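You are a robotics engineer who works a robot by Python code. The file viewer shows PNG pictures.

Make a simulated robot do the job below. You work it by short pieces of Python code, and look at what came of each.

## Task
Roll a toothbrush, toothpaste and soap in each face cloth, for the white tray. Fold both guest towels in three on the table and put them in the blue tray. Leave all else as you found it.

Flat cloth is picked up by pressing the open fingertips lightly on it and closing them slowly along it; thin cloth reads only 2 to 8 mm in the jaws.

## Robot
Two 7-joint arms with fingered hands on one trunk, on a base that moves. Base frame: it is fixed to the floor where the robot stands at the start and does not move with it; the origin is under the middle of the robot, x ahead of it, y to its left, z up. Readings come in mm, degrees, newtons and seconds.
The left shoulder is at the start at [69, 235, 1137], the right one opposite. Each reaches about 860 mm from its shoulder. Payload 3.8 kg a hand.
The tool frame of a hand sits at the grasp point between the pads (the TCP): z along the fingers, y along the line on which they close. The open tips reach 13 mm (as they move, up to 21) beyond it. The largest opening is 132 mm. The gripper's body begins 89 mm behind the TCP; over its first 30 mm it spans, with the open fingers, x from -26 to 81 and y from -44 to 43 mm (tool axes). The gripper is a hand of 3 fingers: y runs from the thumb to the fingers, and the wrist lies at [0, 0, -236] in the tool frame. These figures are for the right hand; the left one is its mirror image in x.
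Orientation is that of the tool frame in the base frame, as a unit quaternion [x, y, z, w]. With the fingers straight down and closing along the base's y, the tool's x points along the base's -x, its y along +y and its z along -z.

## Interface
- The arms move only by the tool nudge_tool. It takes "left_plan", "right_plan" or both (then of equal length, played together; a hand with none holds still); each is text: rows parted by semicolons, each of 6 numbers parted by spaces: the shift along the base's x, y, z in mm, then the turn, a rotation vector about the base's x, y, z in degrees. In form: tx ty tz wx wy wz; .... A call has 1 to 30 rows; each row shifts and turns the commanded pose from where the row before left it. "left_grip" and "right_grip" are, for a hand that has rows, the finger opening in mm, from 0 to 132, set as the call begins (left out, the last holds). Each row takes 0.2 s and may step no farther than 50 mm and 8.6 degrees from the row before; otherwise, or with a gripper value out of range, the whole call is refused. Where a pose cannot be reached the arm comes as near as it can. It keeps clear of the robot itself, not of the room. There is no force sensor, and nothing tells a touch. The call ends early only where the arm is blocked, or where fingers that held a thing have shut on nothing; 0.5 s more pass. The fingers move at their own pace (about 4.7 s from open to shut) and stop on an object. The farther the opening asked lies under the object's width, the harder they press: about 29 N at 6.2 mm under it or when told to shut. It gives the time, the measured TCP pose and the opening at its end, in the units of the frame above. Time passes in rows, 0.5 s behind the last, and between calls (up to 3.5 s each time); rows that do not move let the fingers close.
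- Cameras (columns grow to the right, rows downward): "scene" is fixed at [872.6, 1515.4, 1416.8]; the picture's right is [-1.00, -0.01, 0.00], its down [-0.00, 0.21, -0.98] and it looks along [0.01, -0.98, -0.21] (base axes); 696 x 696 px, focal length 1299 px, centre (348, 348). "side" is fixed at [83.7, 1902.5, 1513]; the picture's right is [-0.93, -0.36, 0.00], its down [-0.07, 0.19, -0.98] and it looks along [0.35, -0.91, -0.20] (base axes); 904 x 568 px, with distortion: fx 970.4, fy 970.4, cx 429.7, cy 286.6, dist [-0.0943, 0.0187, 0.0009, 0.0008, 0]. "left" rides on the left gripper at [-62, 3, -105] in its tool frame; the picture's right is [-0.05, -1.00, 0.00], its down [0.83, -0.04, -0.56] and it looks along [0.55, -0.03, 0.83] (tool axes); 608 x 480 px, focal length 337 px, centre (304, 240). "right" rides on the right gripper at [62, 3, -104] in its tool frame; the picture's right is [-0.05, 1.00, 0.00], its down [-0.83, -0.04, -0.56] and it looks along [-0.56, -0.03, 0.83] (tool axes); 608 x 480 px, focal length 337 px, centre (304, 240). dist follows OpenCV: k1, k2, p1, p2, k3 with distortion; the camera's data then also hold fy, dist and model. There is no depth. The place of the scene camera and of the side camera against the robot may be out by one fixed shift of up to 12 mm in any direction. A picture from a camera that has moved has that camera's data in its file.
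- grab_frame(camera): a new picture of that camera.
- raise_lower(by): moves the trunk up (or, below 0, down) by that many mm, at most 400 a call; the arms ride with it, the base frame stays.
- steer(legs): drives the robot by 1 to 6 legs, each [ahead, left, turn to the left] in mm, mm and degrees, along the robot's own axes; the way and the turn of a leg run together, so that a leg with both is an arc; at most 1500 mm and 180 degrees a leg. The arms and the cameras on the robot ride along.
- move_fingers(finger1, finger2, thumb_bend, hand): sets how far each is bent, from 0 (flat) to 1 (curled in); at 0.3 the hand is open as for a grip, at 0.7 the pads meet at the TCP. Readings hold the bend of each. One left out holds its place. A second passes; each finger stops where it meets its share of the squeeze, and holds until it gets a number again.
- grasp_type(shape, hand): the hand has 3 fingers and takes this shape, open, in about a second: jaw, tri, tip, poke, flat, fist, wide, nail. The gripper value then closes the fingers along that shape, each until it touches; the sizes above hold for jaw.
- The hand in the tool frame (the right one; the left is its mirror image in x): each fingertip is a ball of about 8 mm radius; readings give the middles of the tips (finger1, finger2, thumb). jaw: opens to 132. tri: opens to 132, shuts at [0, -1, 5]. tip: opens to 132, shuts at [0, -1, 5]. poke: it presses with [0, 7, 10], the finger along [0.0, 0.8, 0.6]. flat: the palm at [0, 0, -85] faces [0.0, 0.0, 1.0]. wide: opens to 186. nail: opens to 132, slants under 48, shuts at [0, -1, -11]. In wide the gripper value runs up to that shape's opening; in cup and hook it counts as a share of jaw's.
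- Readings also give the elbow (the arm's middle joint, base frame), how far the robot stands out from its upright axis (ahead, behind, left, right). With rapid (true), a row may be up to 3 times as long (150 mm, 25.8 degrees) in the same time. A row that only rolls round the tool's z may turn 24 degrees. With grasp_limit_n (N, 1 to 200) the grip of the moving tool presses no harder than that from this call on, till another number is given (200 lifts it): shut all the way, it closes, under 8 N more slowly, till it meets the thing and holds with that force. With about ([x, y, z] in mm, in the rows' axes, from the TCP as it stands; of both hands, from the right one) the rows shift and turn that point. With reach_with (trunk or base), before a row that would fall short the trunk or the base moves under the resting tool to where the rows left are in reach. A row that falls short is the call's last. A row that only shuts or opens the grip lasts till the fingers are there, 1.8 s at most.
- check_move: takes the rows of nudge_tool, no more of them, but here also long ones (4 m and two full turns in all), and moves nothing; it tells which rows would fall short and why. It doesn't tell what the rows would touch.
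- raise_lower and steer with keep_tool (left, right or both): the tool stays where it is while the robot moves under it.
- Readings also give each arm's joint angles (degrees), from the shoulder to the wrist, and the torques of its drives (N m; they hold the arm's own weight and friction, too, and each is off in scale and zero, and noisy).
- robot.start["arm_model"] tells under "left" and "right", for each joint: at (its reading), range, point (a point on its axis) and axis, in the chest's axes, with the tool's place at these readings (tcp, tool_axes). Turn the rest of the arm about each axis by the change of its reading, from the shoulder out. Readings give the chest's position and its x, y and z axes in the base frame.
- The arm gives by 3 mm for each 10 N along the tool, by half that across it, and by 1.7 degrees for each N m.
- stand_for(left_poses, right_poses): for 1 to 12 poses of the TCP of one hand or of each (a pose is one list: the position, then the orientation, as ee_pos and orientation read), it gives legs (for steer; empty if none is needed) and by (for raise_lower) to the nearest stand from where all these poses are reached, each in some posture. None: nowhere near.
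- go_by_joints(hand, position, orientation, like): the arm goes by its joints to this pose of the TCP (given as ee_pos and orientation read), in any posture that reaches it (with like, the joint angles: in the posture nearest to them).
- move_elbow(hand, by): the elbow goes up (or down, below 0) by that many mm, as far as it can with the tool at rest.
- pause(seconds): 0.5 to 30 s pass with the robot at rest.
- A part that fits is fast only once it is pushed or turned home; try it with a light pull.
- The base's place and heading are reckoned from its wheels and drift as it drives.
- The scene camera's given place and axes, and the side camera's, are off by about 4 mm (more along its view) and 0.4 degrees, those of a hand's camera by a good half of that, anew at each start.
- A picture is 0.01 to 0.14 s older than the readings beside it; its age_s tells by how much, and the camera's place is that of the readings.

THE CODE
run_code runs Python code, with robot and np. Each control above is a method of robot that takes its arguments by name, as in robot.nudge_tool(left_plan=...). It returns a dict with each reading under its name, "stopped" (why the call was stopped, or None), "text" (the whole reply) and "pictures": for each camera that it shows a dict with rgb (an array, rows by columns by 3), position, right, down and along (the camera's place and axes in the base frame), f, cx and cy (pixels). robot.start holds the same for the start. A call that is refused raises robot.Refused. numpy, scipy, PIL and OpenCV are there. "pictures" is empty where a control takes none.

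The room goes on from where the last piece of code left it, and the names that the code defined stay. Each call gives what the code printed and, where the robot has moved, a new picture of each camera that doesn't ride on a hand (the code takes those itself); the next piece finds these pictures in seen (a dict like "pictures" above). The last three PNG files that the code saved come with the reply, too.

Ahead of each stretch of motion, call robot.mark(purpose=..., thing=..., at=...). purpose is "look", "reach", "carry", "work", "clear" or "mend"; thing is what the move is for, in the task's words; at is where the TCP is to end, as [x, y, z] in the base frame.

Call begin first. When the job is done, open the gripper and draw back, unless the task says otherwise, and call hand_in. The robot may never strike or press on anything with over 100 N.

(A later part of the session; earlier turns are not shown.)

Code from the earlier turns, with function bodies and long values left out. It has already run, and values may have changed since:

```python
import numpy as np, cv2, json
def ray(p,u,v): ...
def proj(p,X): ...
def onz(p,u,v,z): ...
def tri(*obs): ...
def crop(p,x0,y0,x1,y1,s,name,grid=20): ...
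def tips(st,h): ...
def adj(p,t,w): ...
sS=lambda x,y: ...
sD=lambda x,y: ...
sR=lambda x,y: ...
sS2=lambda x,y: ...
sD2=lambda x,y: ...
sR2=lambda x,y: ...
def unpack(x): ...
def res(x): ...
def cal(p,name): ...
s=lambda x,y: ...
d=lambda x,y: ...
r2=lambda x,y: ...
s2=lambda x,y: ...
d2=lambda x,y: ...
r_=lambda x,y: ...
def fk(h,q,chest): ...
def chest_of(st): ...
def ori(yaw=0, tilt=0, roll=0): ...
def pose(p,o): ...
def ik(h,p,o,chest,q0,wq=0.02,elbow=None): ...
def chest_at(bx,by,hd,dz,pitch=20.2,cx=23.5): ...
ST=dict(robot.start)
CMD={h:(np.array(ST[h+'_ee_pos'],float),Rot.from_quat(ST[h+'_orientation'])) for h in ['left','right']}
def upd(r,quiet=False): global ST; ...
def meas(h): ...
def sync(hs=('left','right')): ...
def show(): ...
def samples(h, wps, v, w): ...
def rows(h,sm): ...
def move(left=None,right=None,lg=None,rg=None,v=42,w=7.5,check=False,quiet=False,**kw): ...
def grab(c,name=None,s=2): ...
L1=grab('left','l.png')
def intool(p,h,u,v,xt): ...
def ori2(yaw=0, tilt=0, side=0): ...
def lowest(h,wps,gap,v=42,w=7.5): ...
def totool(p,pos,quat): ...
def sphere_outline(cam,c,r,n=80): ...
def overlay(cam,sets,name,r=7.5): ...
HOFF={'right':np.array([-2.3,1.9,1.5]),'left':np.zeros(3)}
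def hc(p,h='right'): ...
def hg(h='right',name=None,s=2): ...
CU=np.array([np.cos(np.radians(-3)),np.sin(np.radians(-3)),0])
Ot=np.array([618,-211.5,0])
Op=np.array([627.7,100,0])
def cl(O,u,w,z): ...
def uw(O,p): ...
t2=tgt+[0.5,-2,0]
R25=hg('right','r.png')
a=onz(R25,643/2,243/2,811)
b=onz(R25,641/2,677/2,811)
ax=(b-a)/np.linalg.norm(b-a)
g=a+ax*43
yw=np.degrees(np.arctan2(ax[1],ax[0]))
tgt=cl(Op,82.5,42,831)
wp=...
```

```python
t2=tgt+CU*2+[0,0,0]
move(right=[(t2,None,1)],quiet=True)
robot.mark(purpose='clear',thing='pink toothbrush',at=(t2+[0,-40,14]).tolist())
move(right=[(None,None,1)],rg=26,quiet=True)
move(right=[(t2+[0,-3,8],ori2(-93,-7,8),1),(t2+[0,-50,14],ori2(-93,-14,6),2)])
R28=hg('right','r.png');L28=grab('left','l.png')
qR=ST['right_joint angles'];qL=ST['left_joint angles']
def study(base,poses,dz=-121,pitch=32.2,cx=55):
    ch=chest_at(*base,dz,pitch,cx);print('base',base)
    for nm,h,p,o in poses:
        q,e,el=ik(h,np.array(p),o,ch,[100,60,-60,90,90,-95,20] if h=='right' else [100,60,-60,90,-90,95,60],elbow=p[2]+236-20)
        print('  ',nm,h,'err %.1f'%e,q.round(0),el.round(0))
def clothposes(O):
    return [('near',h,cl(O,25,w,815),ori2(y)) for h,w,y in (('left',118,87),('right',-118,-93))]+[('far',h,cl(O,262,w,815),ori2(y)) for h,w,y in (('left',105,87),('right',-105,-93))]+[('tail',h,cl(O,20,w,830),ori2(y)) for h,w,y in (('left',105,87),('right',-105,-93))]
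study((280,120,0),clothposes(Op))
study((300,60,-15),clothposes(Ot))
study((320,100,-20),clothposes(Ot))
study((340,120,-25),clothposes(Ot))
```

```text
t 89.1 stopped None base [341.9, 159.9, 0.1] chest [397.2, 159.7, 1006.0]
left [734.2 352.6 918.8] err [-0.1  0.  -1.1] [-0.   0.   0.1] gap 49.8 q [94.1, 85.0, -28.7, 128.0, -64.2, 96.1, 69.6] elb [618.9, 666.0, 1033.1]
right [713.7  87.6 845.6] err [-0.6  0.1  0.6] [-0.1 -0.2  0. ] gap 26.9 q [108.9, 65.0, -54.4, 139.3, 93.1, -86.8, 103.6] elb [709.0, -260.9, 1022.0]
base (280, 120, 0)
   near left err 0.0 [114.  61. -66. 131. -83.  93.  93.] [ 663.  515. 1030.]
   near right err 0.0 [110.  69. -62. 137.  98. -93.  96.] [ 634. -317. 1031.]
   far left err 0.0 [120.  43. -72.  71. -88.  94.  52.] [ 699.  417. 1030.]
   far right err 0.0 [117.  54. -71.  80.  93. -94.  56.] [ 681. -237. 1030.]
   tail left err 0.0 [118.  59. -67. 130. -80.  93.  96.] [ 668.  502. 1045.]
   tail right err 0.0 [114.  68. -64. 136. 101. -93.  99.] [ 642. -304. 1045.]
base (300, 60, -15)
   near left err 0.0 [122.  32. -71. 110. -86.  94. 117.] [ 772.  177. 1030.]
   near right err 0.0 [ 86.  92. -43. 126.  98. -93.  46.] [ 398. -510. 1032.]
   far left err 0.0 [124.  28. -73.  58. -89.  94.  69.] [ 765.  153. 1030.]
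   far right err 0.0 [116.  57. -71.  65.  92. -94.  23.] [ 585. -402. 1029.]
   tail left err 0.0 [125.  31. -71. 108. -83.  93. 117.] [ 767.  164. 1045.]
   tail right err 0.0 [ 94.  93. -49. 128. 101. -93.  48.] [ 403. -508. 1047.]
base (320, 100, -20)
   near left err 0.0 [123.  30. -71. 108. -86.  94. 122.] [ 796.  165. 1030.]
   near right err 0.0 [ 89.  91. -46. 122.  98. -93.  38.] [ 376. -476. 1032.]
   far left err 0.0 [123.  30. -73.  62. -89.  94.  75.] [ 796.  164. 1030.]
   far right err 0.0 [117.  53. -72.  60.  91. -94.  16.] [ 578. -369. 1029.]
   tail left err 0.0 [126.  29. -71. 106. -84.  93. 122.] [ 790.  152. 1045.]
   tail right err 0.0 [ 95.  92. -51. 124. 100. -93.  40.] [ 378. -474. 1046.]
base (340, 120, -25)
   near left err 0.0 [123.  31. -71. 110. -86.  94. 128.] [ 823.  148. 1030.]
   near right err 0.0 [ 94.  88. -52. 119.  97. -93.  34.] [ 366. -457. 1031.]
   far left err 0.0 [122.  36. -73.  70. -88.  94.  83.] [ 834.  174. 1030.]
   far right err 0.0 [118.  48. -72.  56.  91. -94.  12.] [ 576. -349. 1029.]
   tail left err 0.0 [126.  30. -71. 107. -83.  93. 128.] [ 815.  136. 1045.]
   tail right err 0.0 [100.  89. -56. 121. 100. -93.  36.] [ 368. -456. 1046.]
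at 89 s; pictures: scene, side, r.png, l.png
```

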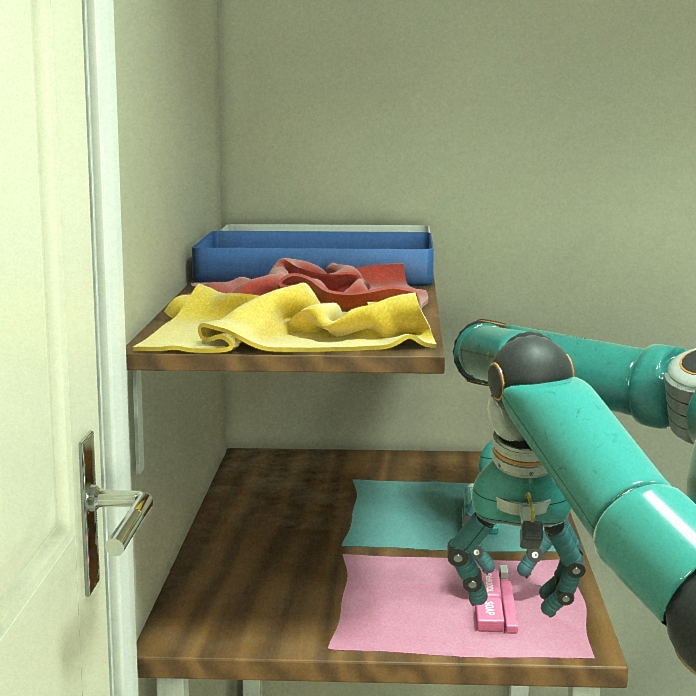

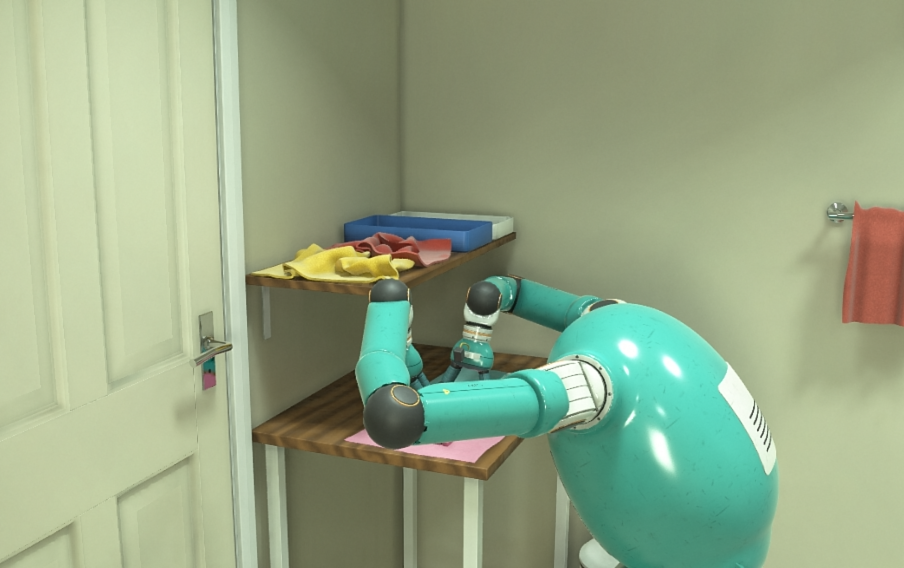

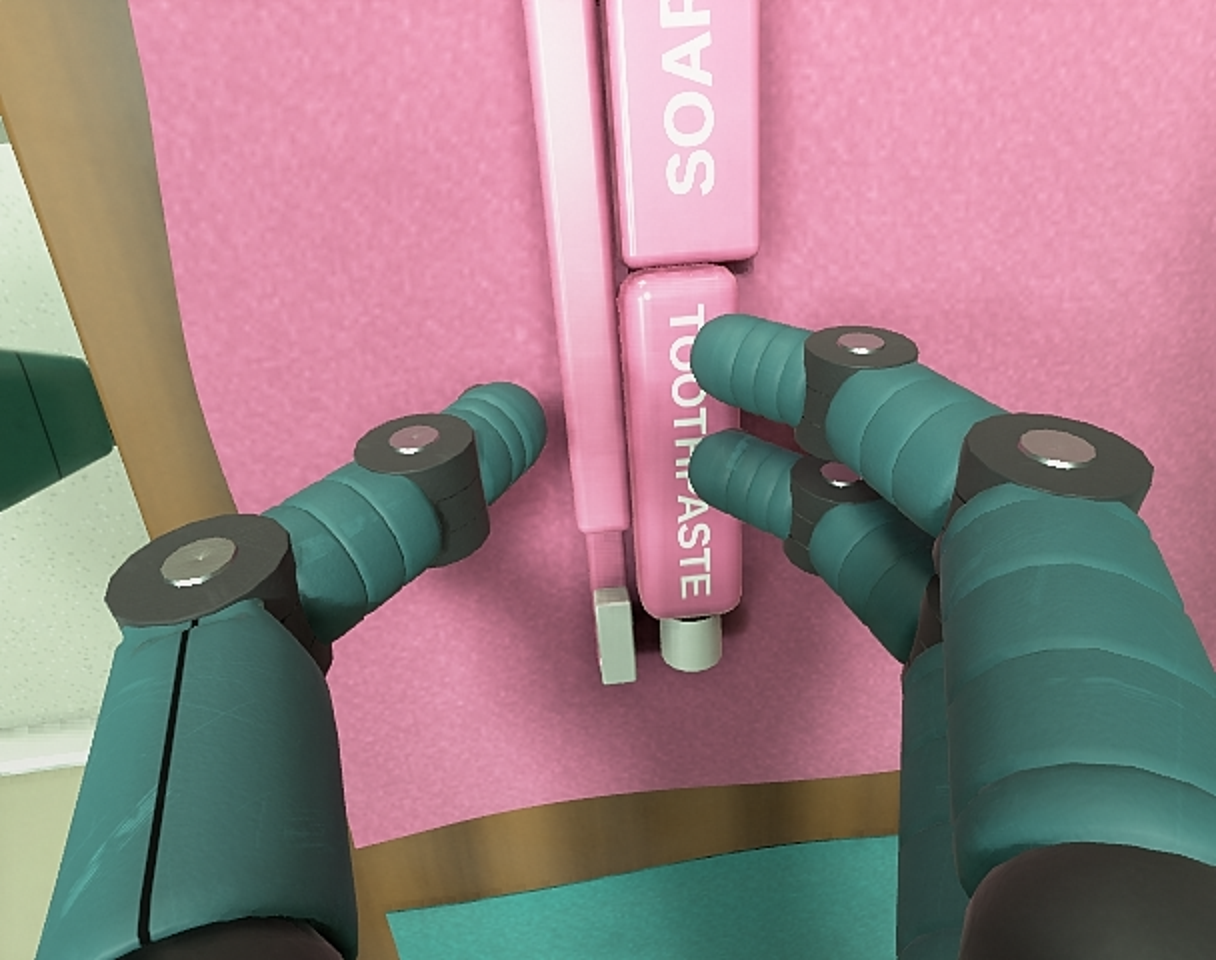

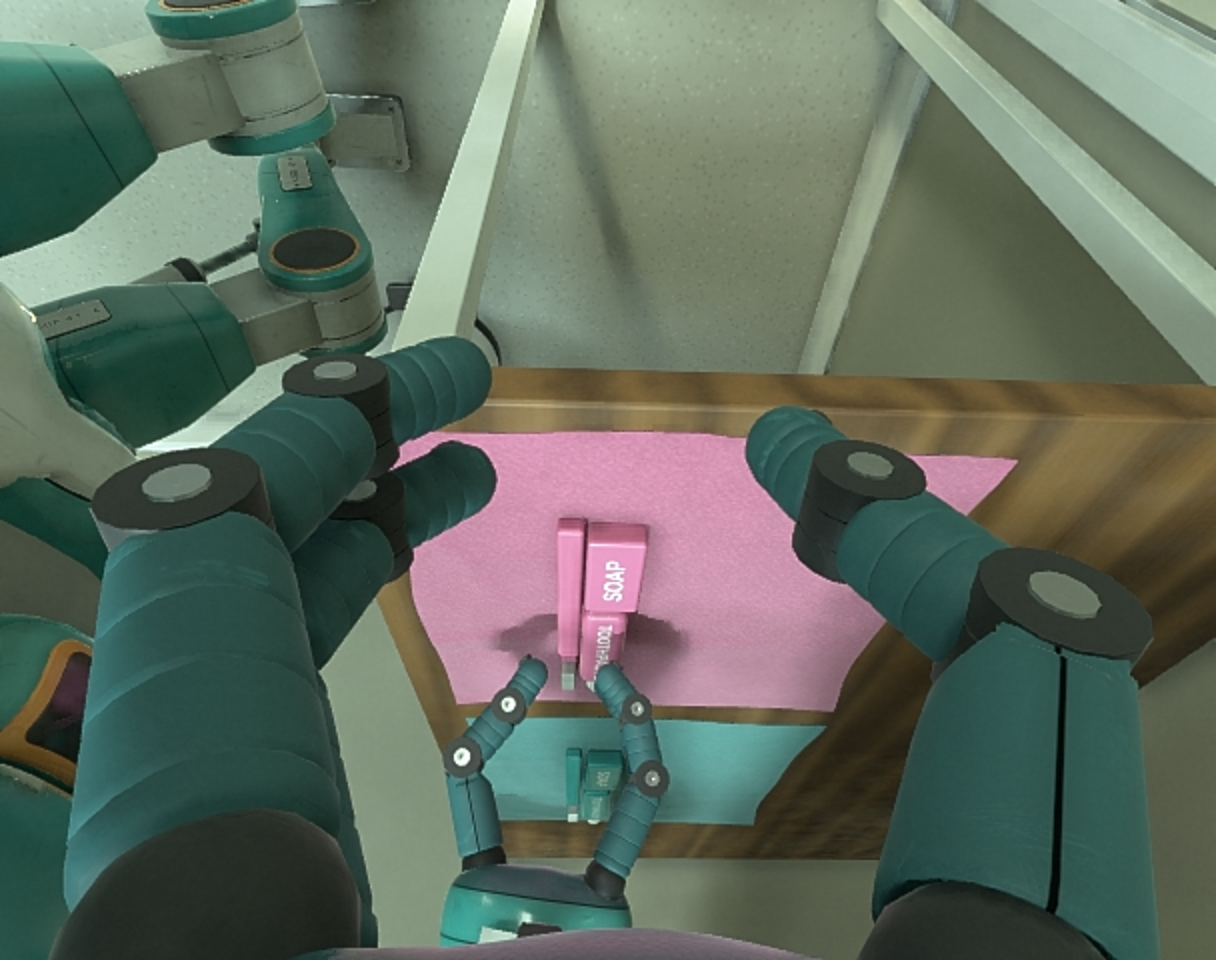

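```python
robot.mark(purpose='reach',thing='pink face cloth',at=cl(Op,25,-118,816).tolist())
r=robot.steer(legs=[[-67,-42,0]]);upd(r);sync()
L29=grab('left','l.png');R29=hg('right','r.png')
LT=totool(L29,np.array(ST['left_ee_pos']),ST['left_orientation']);print({k:np.round(LT[k],3).tolist() for k in ['position','right','down','along']})
setsL=[(L1,np.array([[-12.1,73.9,4.8],[11.8,73.5,5.3],[0.3,-75.8,3.5]])),(L29,np.array([[-12.3,32.2,4.9],[12.1,32.2,4.9],[0.1,-34.0,4.1]]))]
overlay(LT,setsL,'a.png',8)
```

```text
t 90.5 stopped None base [275.4, 118.4, -0.0] chest [329.7, 118.8, 1006.0]
left [666.9 311.9 919.1] err [-67.4 -40.7  -0.8] [-0.   0.   0.1] gap 50.0 q [94.1, 85.0, -28.7, 128.0, -64.2, 96.1, 69.6] elb [552.1, 625.0, 1033.0]
right [646.3  46.7 846. ] err [-68.  -40.8   1. ] [-0.2 -0.3  0. ] gap 26.9 q [108.9, 64.9, -54.5, 139.3, 93.2, -86.9, 103.6] elb [642.8, -300.9, 1021.8]
{'position': [-63.015, 3.914, -104.894], 'right': [-0.051, -0.999, 0.0], 'down': [0.831, -0.043, -0.554], 'along': [0.553, -0.028, 0.832]}
at 90 s; pictures: scene, side, l.png, r.png, a.png
```

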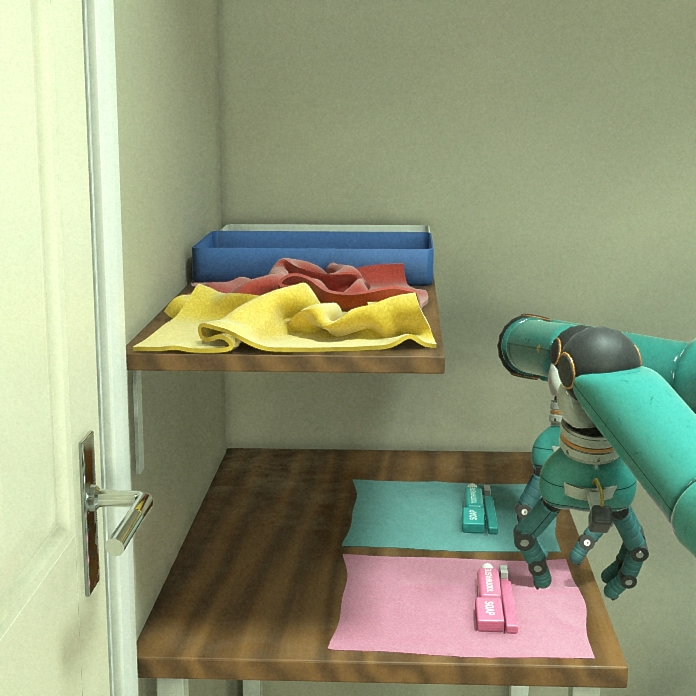

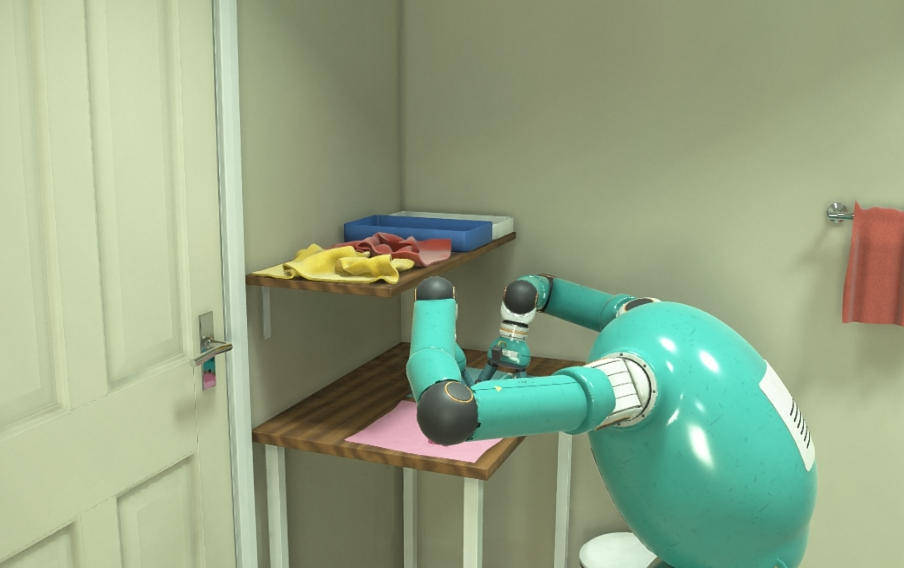

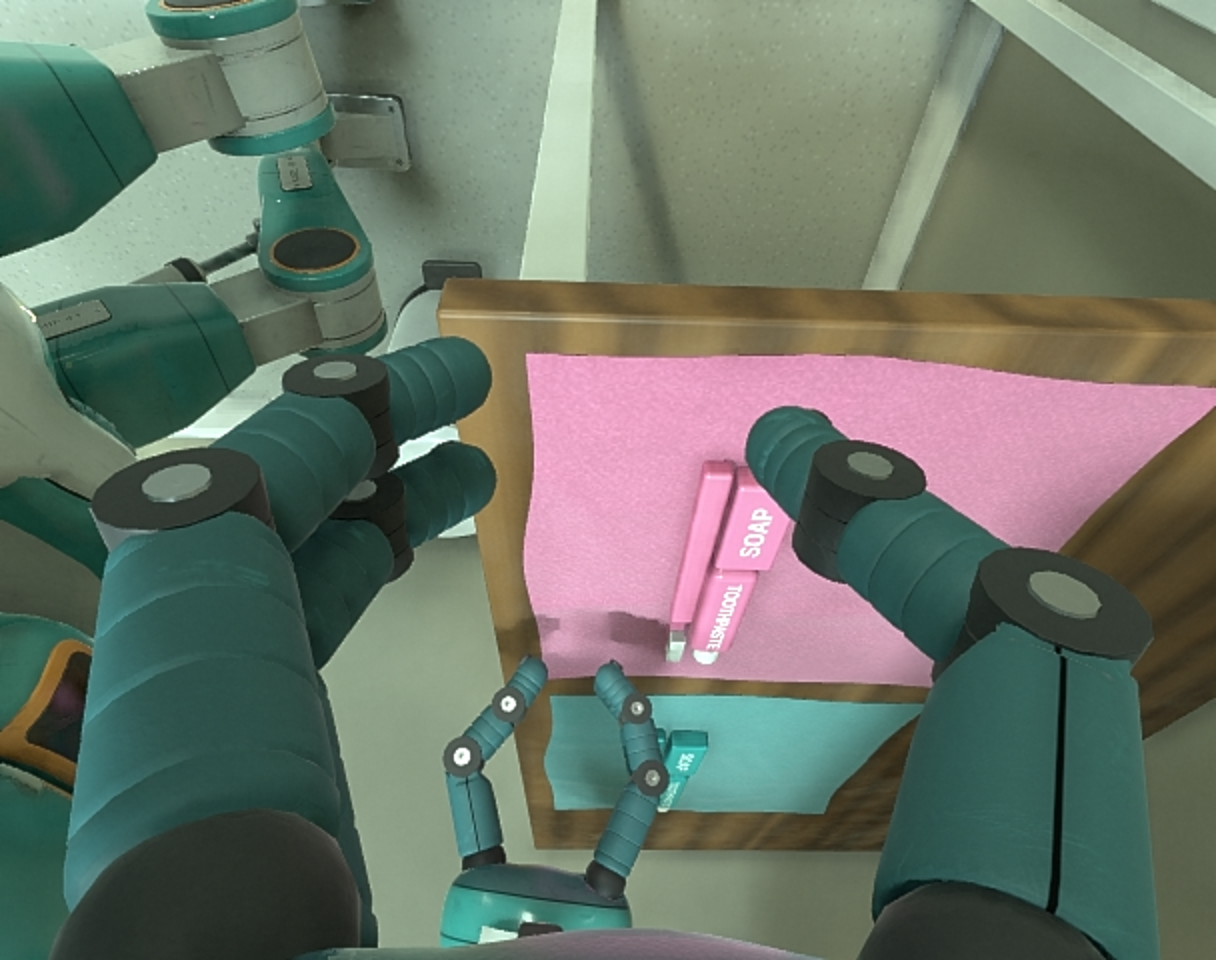

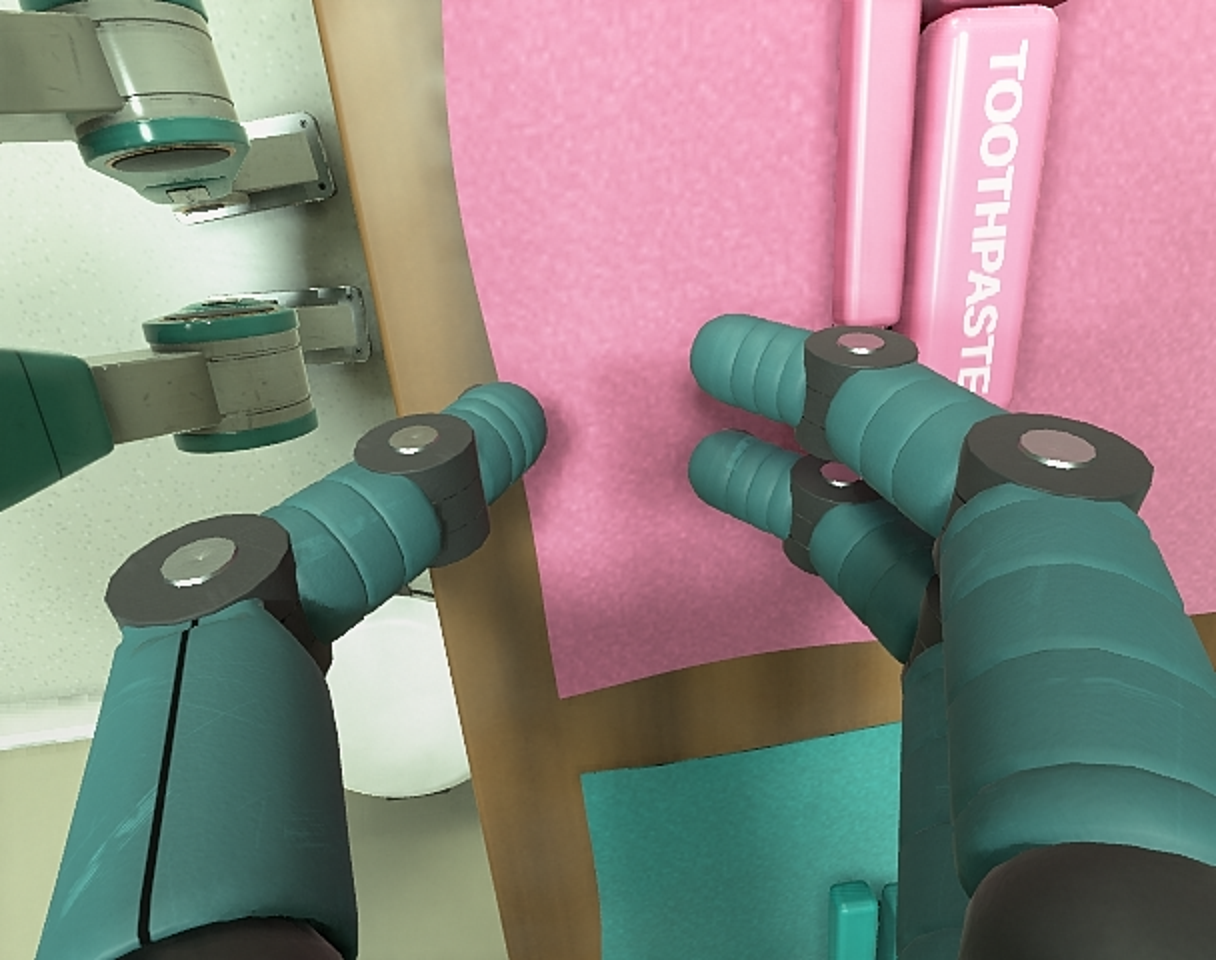

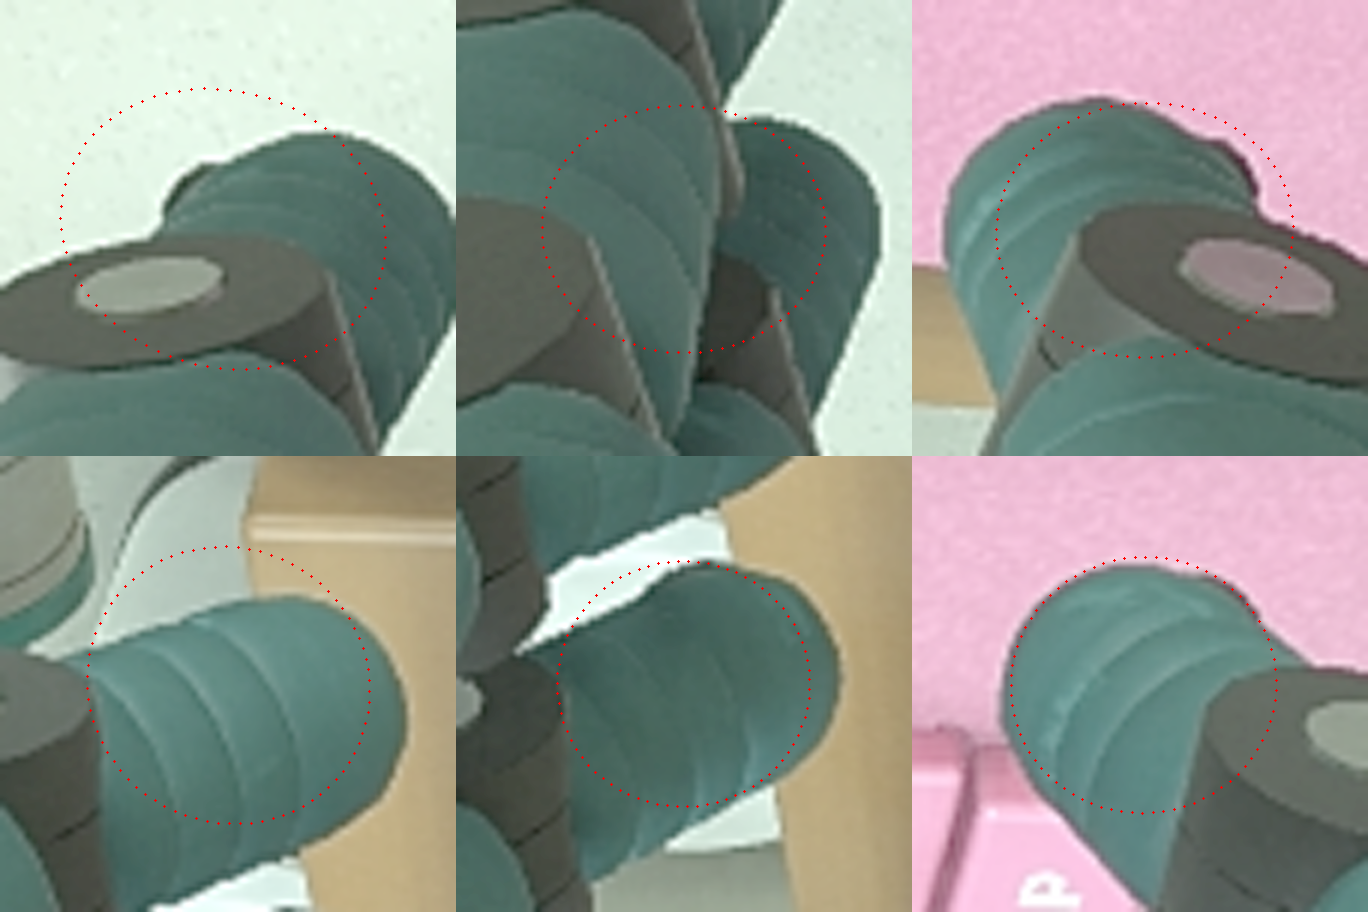

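```python
HOFF['left']=np.array([-0.7,-0.5,-6.3])
overlay(hc(LT,'left'),setsL,'a.png',8)
L29c=hc(L29,'left')
cNL=onz(L29c,526/2,353/2,802);cNR=onz(R29,560/2,698/2,802);print(uw(Op,cNL),uw(Op,cNR),[uw(Op,onz(L29c,u/2,v/2,802)) for u,v in [(531,400),(533,440),(524,550)]],[uw(Op,onz(R29,u/2,v/2,802)) for u,v in [(548,630),(530,520),(445,100)]])
print('brush',uw(Op,onz(L29c,718/2,463/2,812)),'soap',uw(Op,onz(L29c,772/2,568/2,817)))
robot.mark(purpose='reach',thing='pink face cloth',at=cl(Op,25,-118,816).tolist())
move(left=[(cl(Op,28,140,860),ori2(87,5,0),3),(cl(Op,25,118,826),ori2(87),3)],right=[(cl(Op,24,-105,840),ori2(-93,-5,2),3),(cl(Op,25,-118,826),ori2(-93),3)],lg=27,rg=27)
L30=hg('left','l.png');R30=hg('right','r.png');print(ST['left_fingertips'],ST['right_fingertips'])
```

```text
[ -0.4 144.3 802. ] [   1.8 -140.8  802. ] [array([  0.8, 120.5, 802. ]), array([  1. ,  97.3, 802. ]), array([ -5.9,  15. , 802. ])] [array([   0.8, -118.3,  802. ]), array([ -0.3, -85.4, 802. ]), array([ -7. ,  10.2, 802. ])]
brush [ 80.6  97.8 812. ] soap [120.3  27.3 817. ]
t 92.1 stopped None base [275.1, 118.2, -0.0] chest [329.9, 118.6, 1006.9]
left [659.2 215.9 825.5] err [ 0.4 -0.6 -0.5] [ 0.3 -0.2  0.2] gap 26.2 q [112.2, 59.9, -61.9, 129.6, -82.3, 96.8, 92.9] elb [659.0, 511.8, 1023.9]
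right [646.2 -18.6 825.6] err [-0.3  0.5 -0.4] [0.  0.2 0.1] gap 26.9 q [108.3, 68.1, -58.3, 135.1, 99.5, -96.2, 95.7] elb [632.2, -315.1, 1025.0]
[[-11.4, 20.3, 5.2], [11.9, 21.3, 5.3], [0.7, -22.3, 4.2]] [[12.0, 21.1, 4.6], [-12.5, 20.6, 4.1], [-0.1, -22.2, 4.0]]
at 92 s; pictures: scene, side, a.png, l.png, r.png
```

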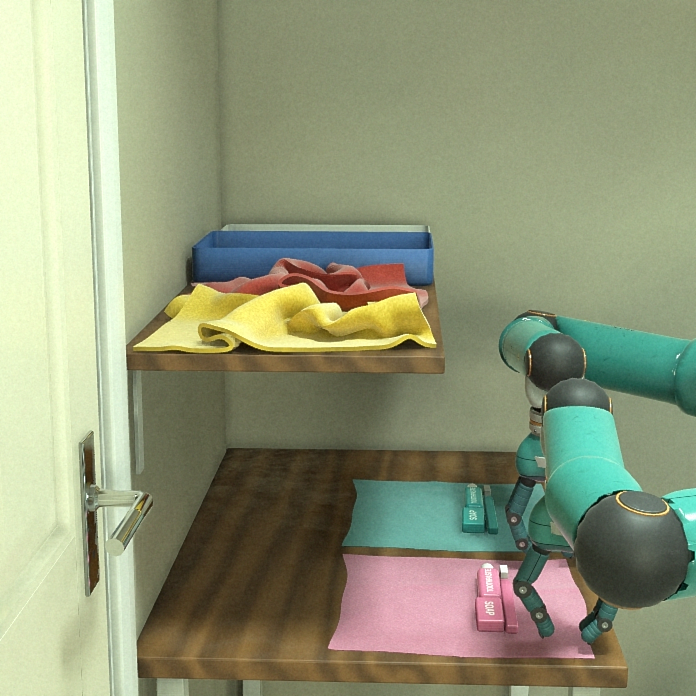

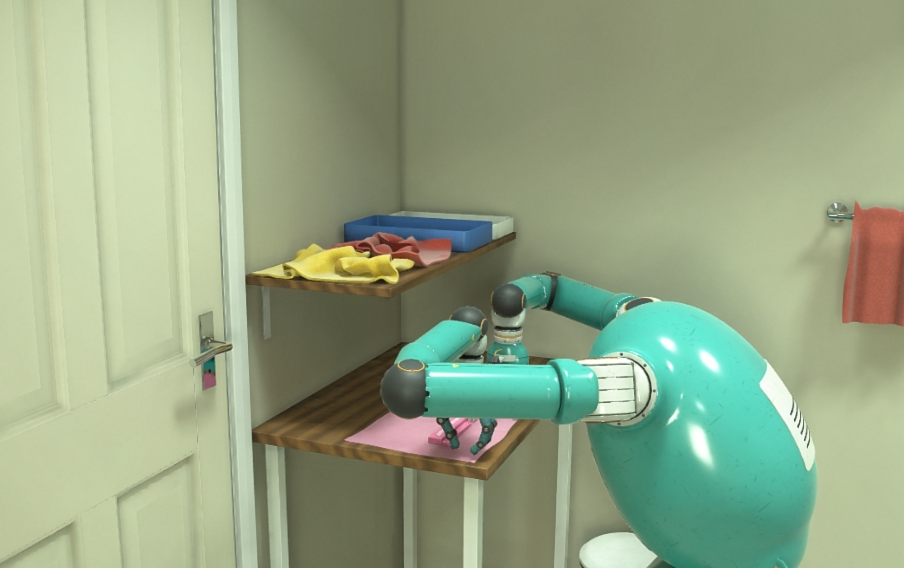

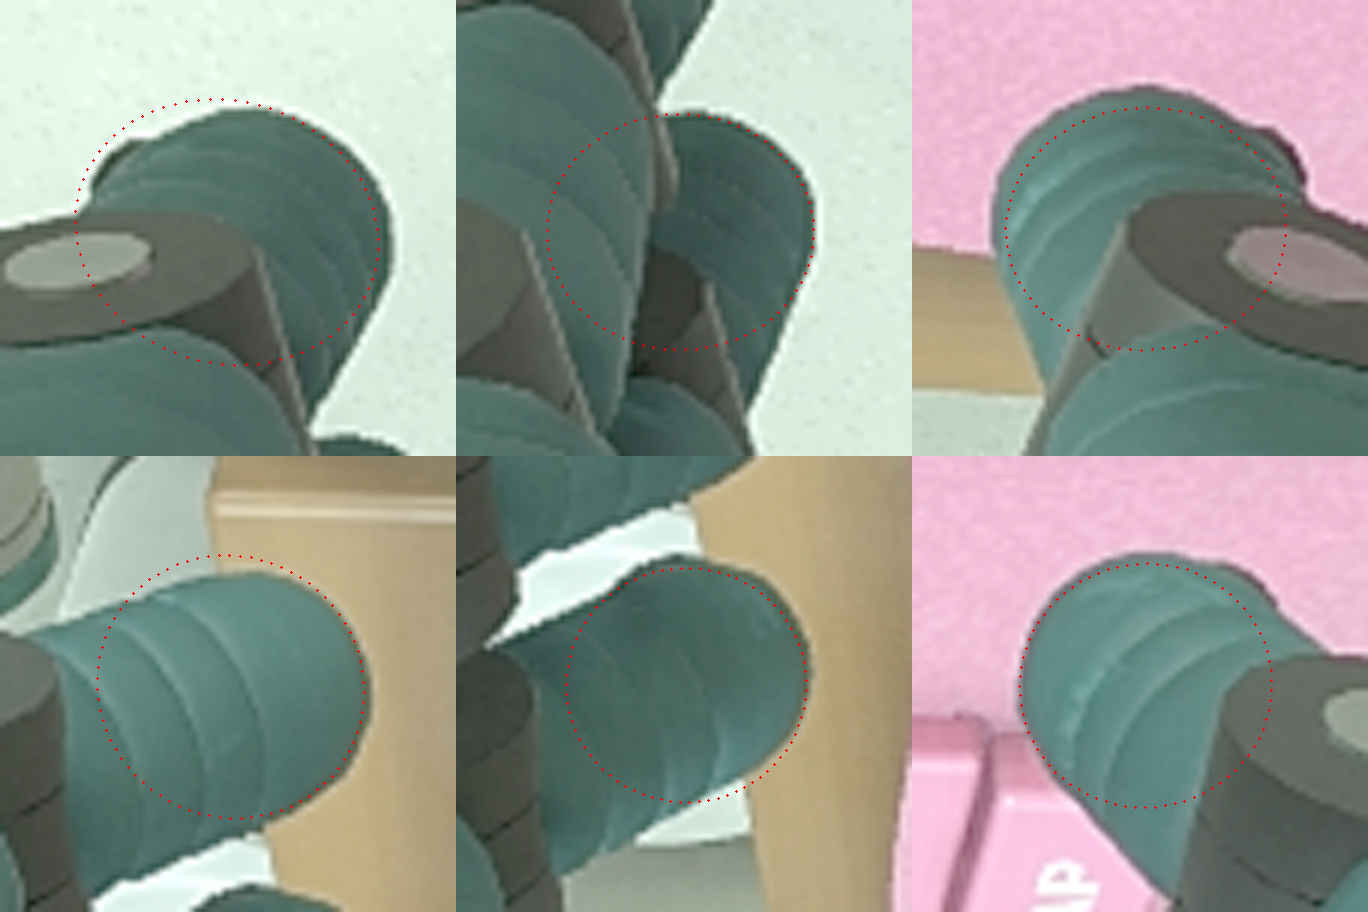

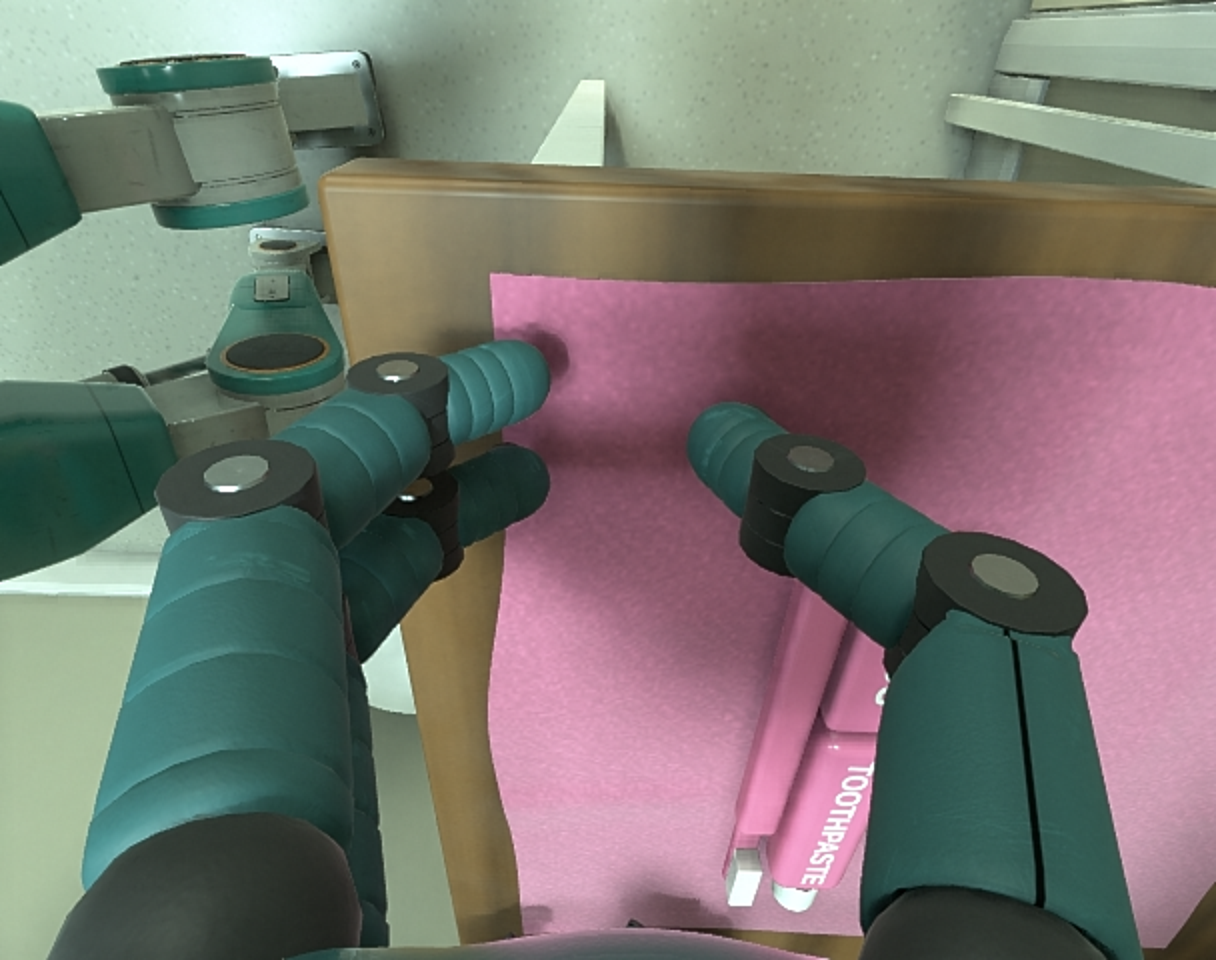

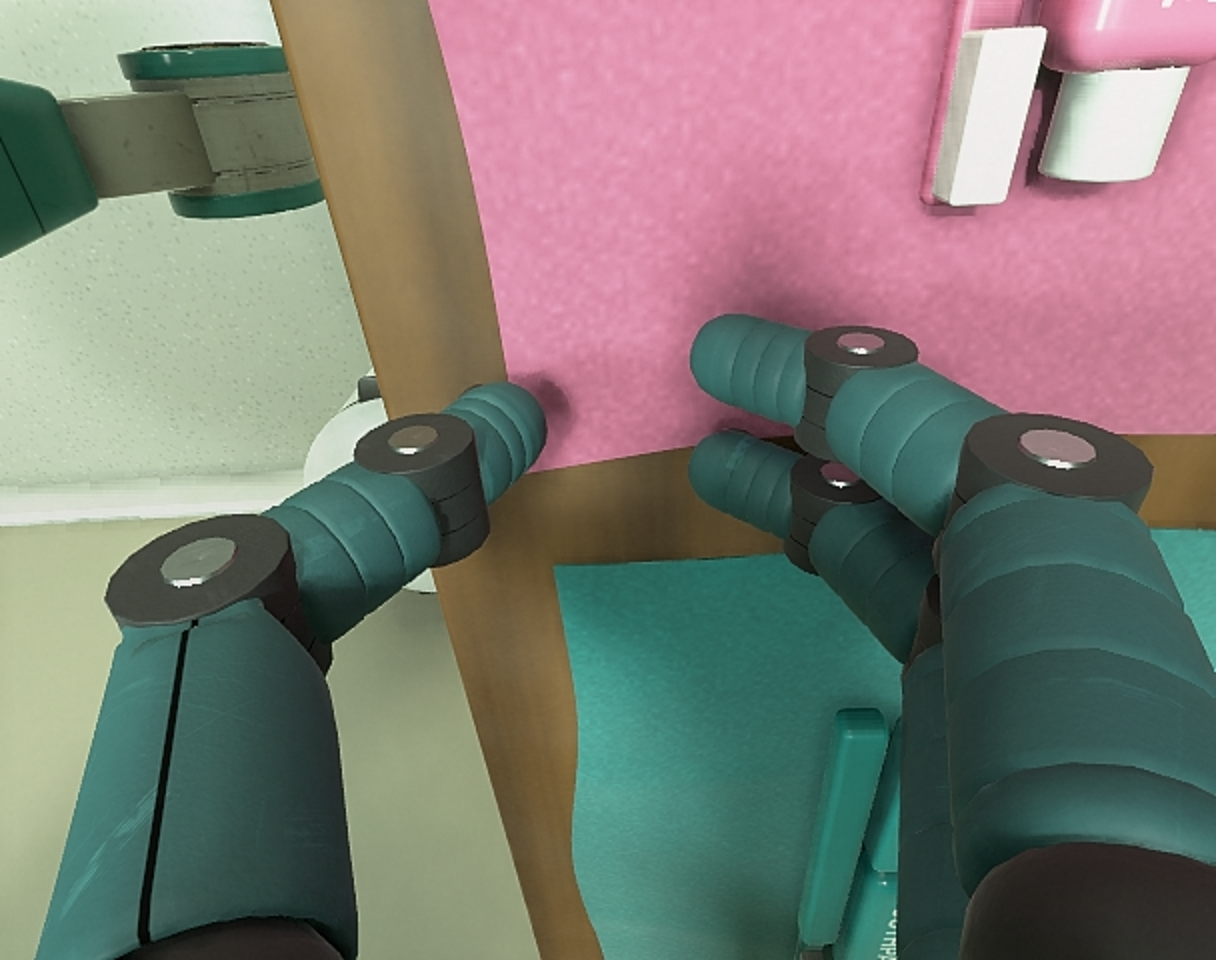

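```python
print([uw(Op,onz(L30,u/2,v/2,802)) for u,v in [(490,273),(495,335),(503,540)]],[uw(Op,onz(R30,u/2,v/2,802)) for u,v in [(506,378),(495,290),(540,472),(700,447),(960,205)]])
print(tri((L30,245,136.5),(L29c,263,176.5)))
move(left=[(cl(Op,26,119,818),None,1),(cl(Op,26,119,814.5),None,2)],right=[(cl(Op,27,-115,818),None,1),(cl(Op,27,-115,814.5),None,2)])
L31=hg('left','l.png');R31=hg('right','r.png');print(ST['left_fingertips'],ST['right_fingertips'])
```

```text
[array([ -0.8, 143.8, 802. ]), array([ -0.3, 131. , 802. ]), array([ -0.3,  76.9, 802. ])] [array([   0.4, -117.2,  802. ]), array([  0.8, -98.5, 802. ]), array([   5. , -140.9,  802. ]), array([  41.4, -136. ,  802. ]), array([ 87.2, -87.2, 802. ])]
(array([634.5, 243.5, 801.2]), [array([ 0.5, -0.1]), array([-0.3,  0. ])])
t 93.2 stopped None base [275.1, 118.2, -0.0] chest [329.9, 118.7, 1006.9]
left [660.  217.7 814.7] err [0.1 0.2 0.2] [ 0.2 -0.2  0.2] gap 26.2 q [110.8, 60.0, -62.6, 129.9, -84.0, 96.1, 92.5] elb [658.1, 514.1, 1017.9]
right [649.1 -16.2 814. ] err [ 0.5  0.1 -0.5] [0.1 0.2 0.1] gap 26.9 q [107.1, 67.3, -59.3, 134.8, 97.2, -95.6, 95.6] elb [634.2, -312.9, 1017.0]
[[-11.4, 20.3, 5.2], [11.9, 21.3, 5.3], [0.7, -22.3, 4.2]] [[12.0, 21.1, 4.6], [-12.5, 20.6, 4.1], [-0.1, -22.2, 4.0]]
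at 93 s; pictures: scene, side, l.png, r.png
```

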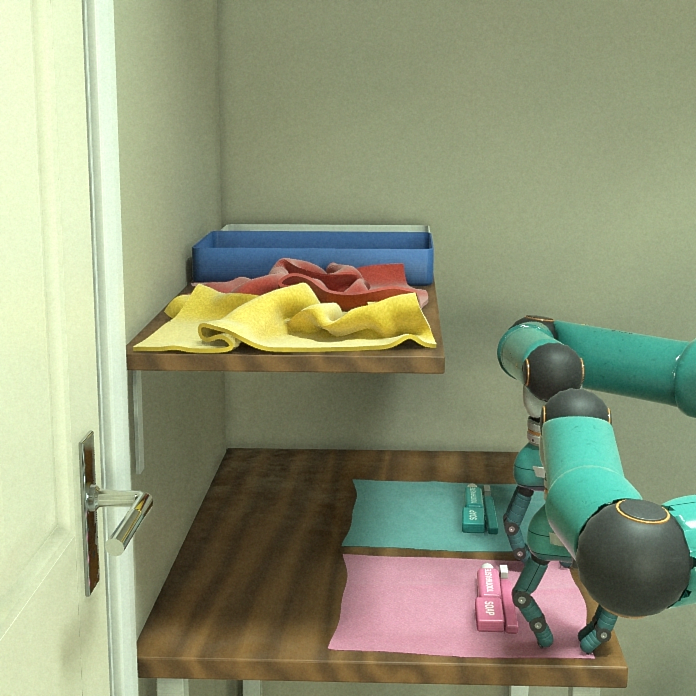

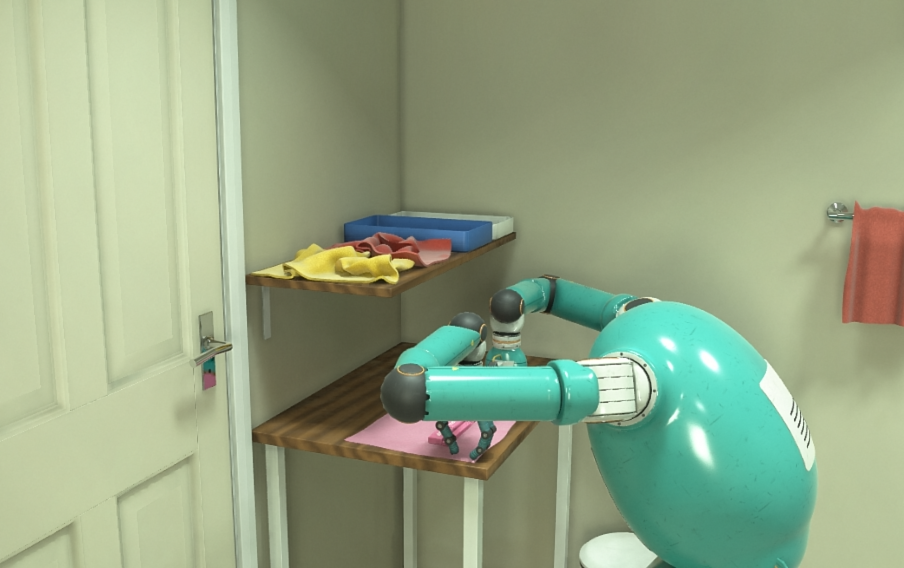

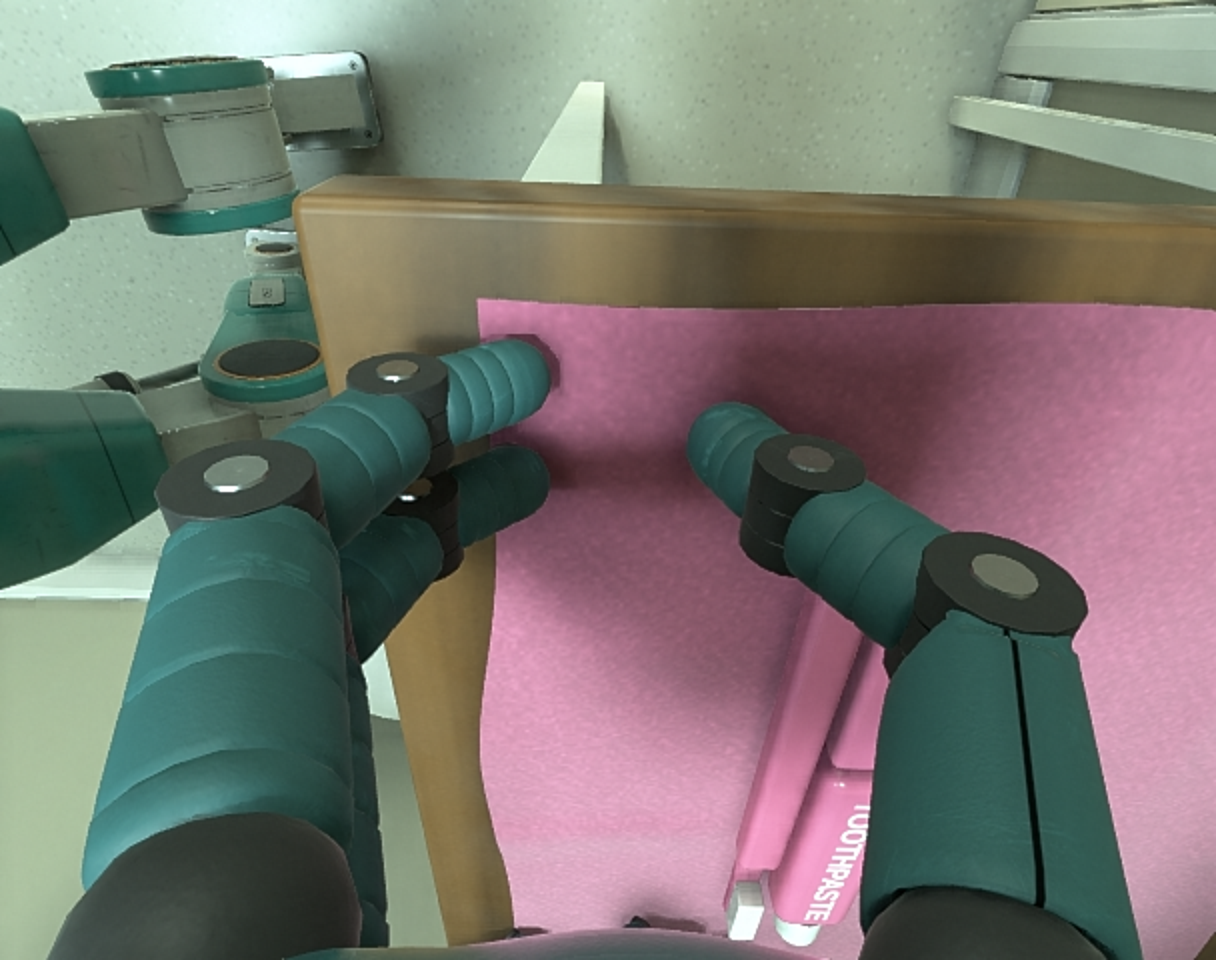

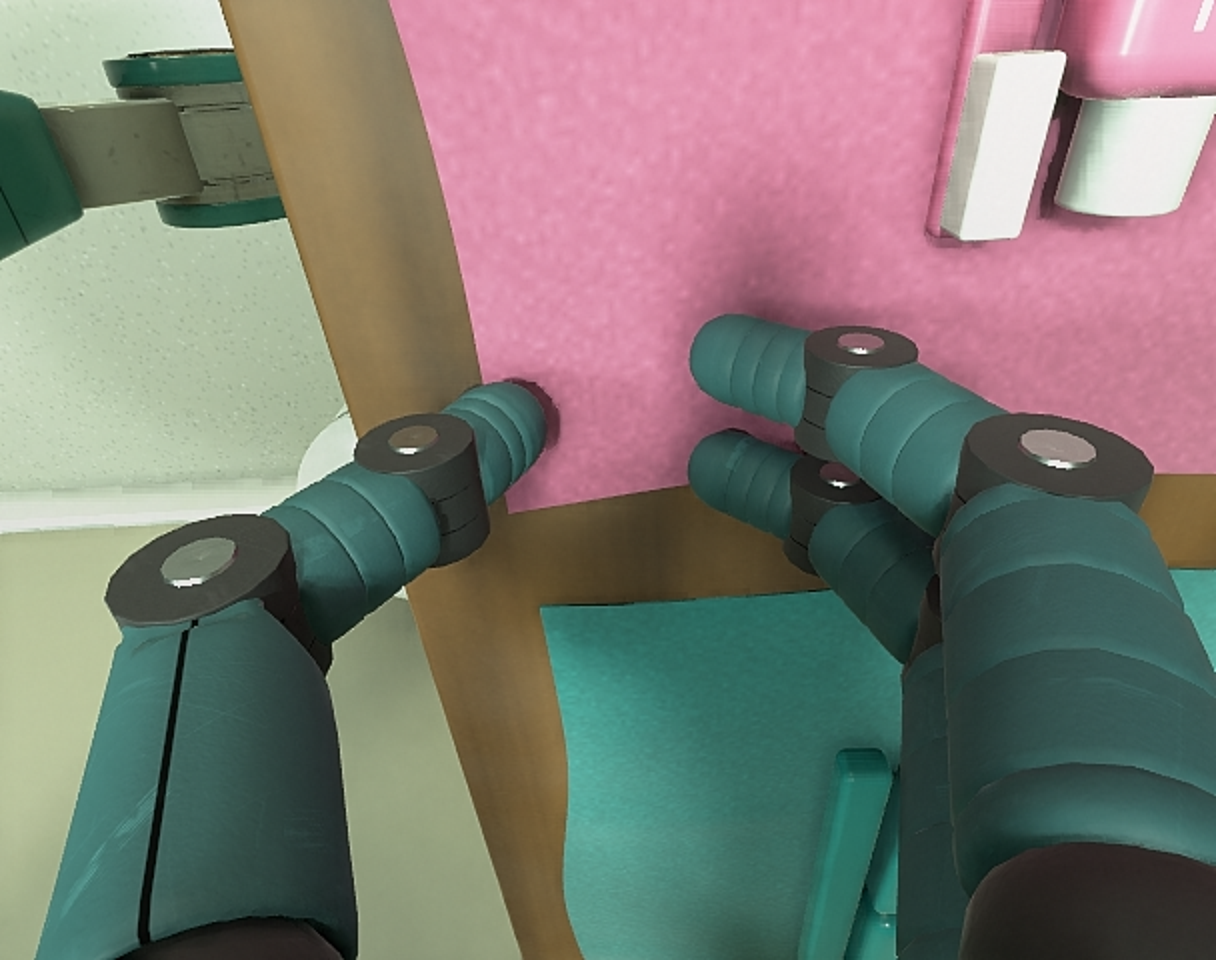

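```python
def rel(h,d): return CMD[h][0]+np.array(d,float)
move(left=[(rel('left',[0,0,-3]),None,1)],right=[(rel('right',[0,0,-3]),None,1)])
print(ST['left_fingertips'],ST['right_fingertips'],ST['left_joint torques'],ST['right_joint torques'])
L31=hg('left','l.png');R31=hg('right','r.png')
```

```text
t 93.9 stopped None base [275.1, 118.2, -0.0] chest [329.2, 119.0, 1006.9]
left [659.7 217.8 814.2] err [-0.2  0.3  2.7] [ 0.2 -0.2  0.2] gap 26.4 q [110.7, 60.0, -62.6, 129.8, -84.1, 96.0, 92.4] elb [658.0, 513.7, 1017.0]
right [649.2 -16.2 813.8] err [0.6 0.1 2.3] [-0.1 -0.1  0. ] gap 27.5 q [107.0, 67.3, -59.4, 134.9, 96.9, -95.6, 95.7] elb [634.2, -312.9, 1017.0]
[[-11.4, 20.3, 5.2], [11.9, 21.3, 5.3], [0.7, -22.3, 4.2]] [[12.0, 21.1, 4.6], [-12.5, 20.6, 4.1], [-0.1, -22.2, 4.0]] [11.39, 3.82, 4.89, 0.1, -0.12, -0.21, -0.03] [10.87, 1.34, 4.05, -0.07, 0.09, 0.28, 0.15]
at 94 s; pictures: scene, side, l.png, r.png
```

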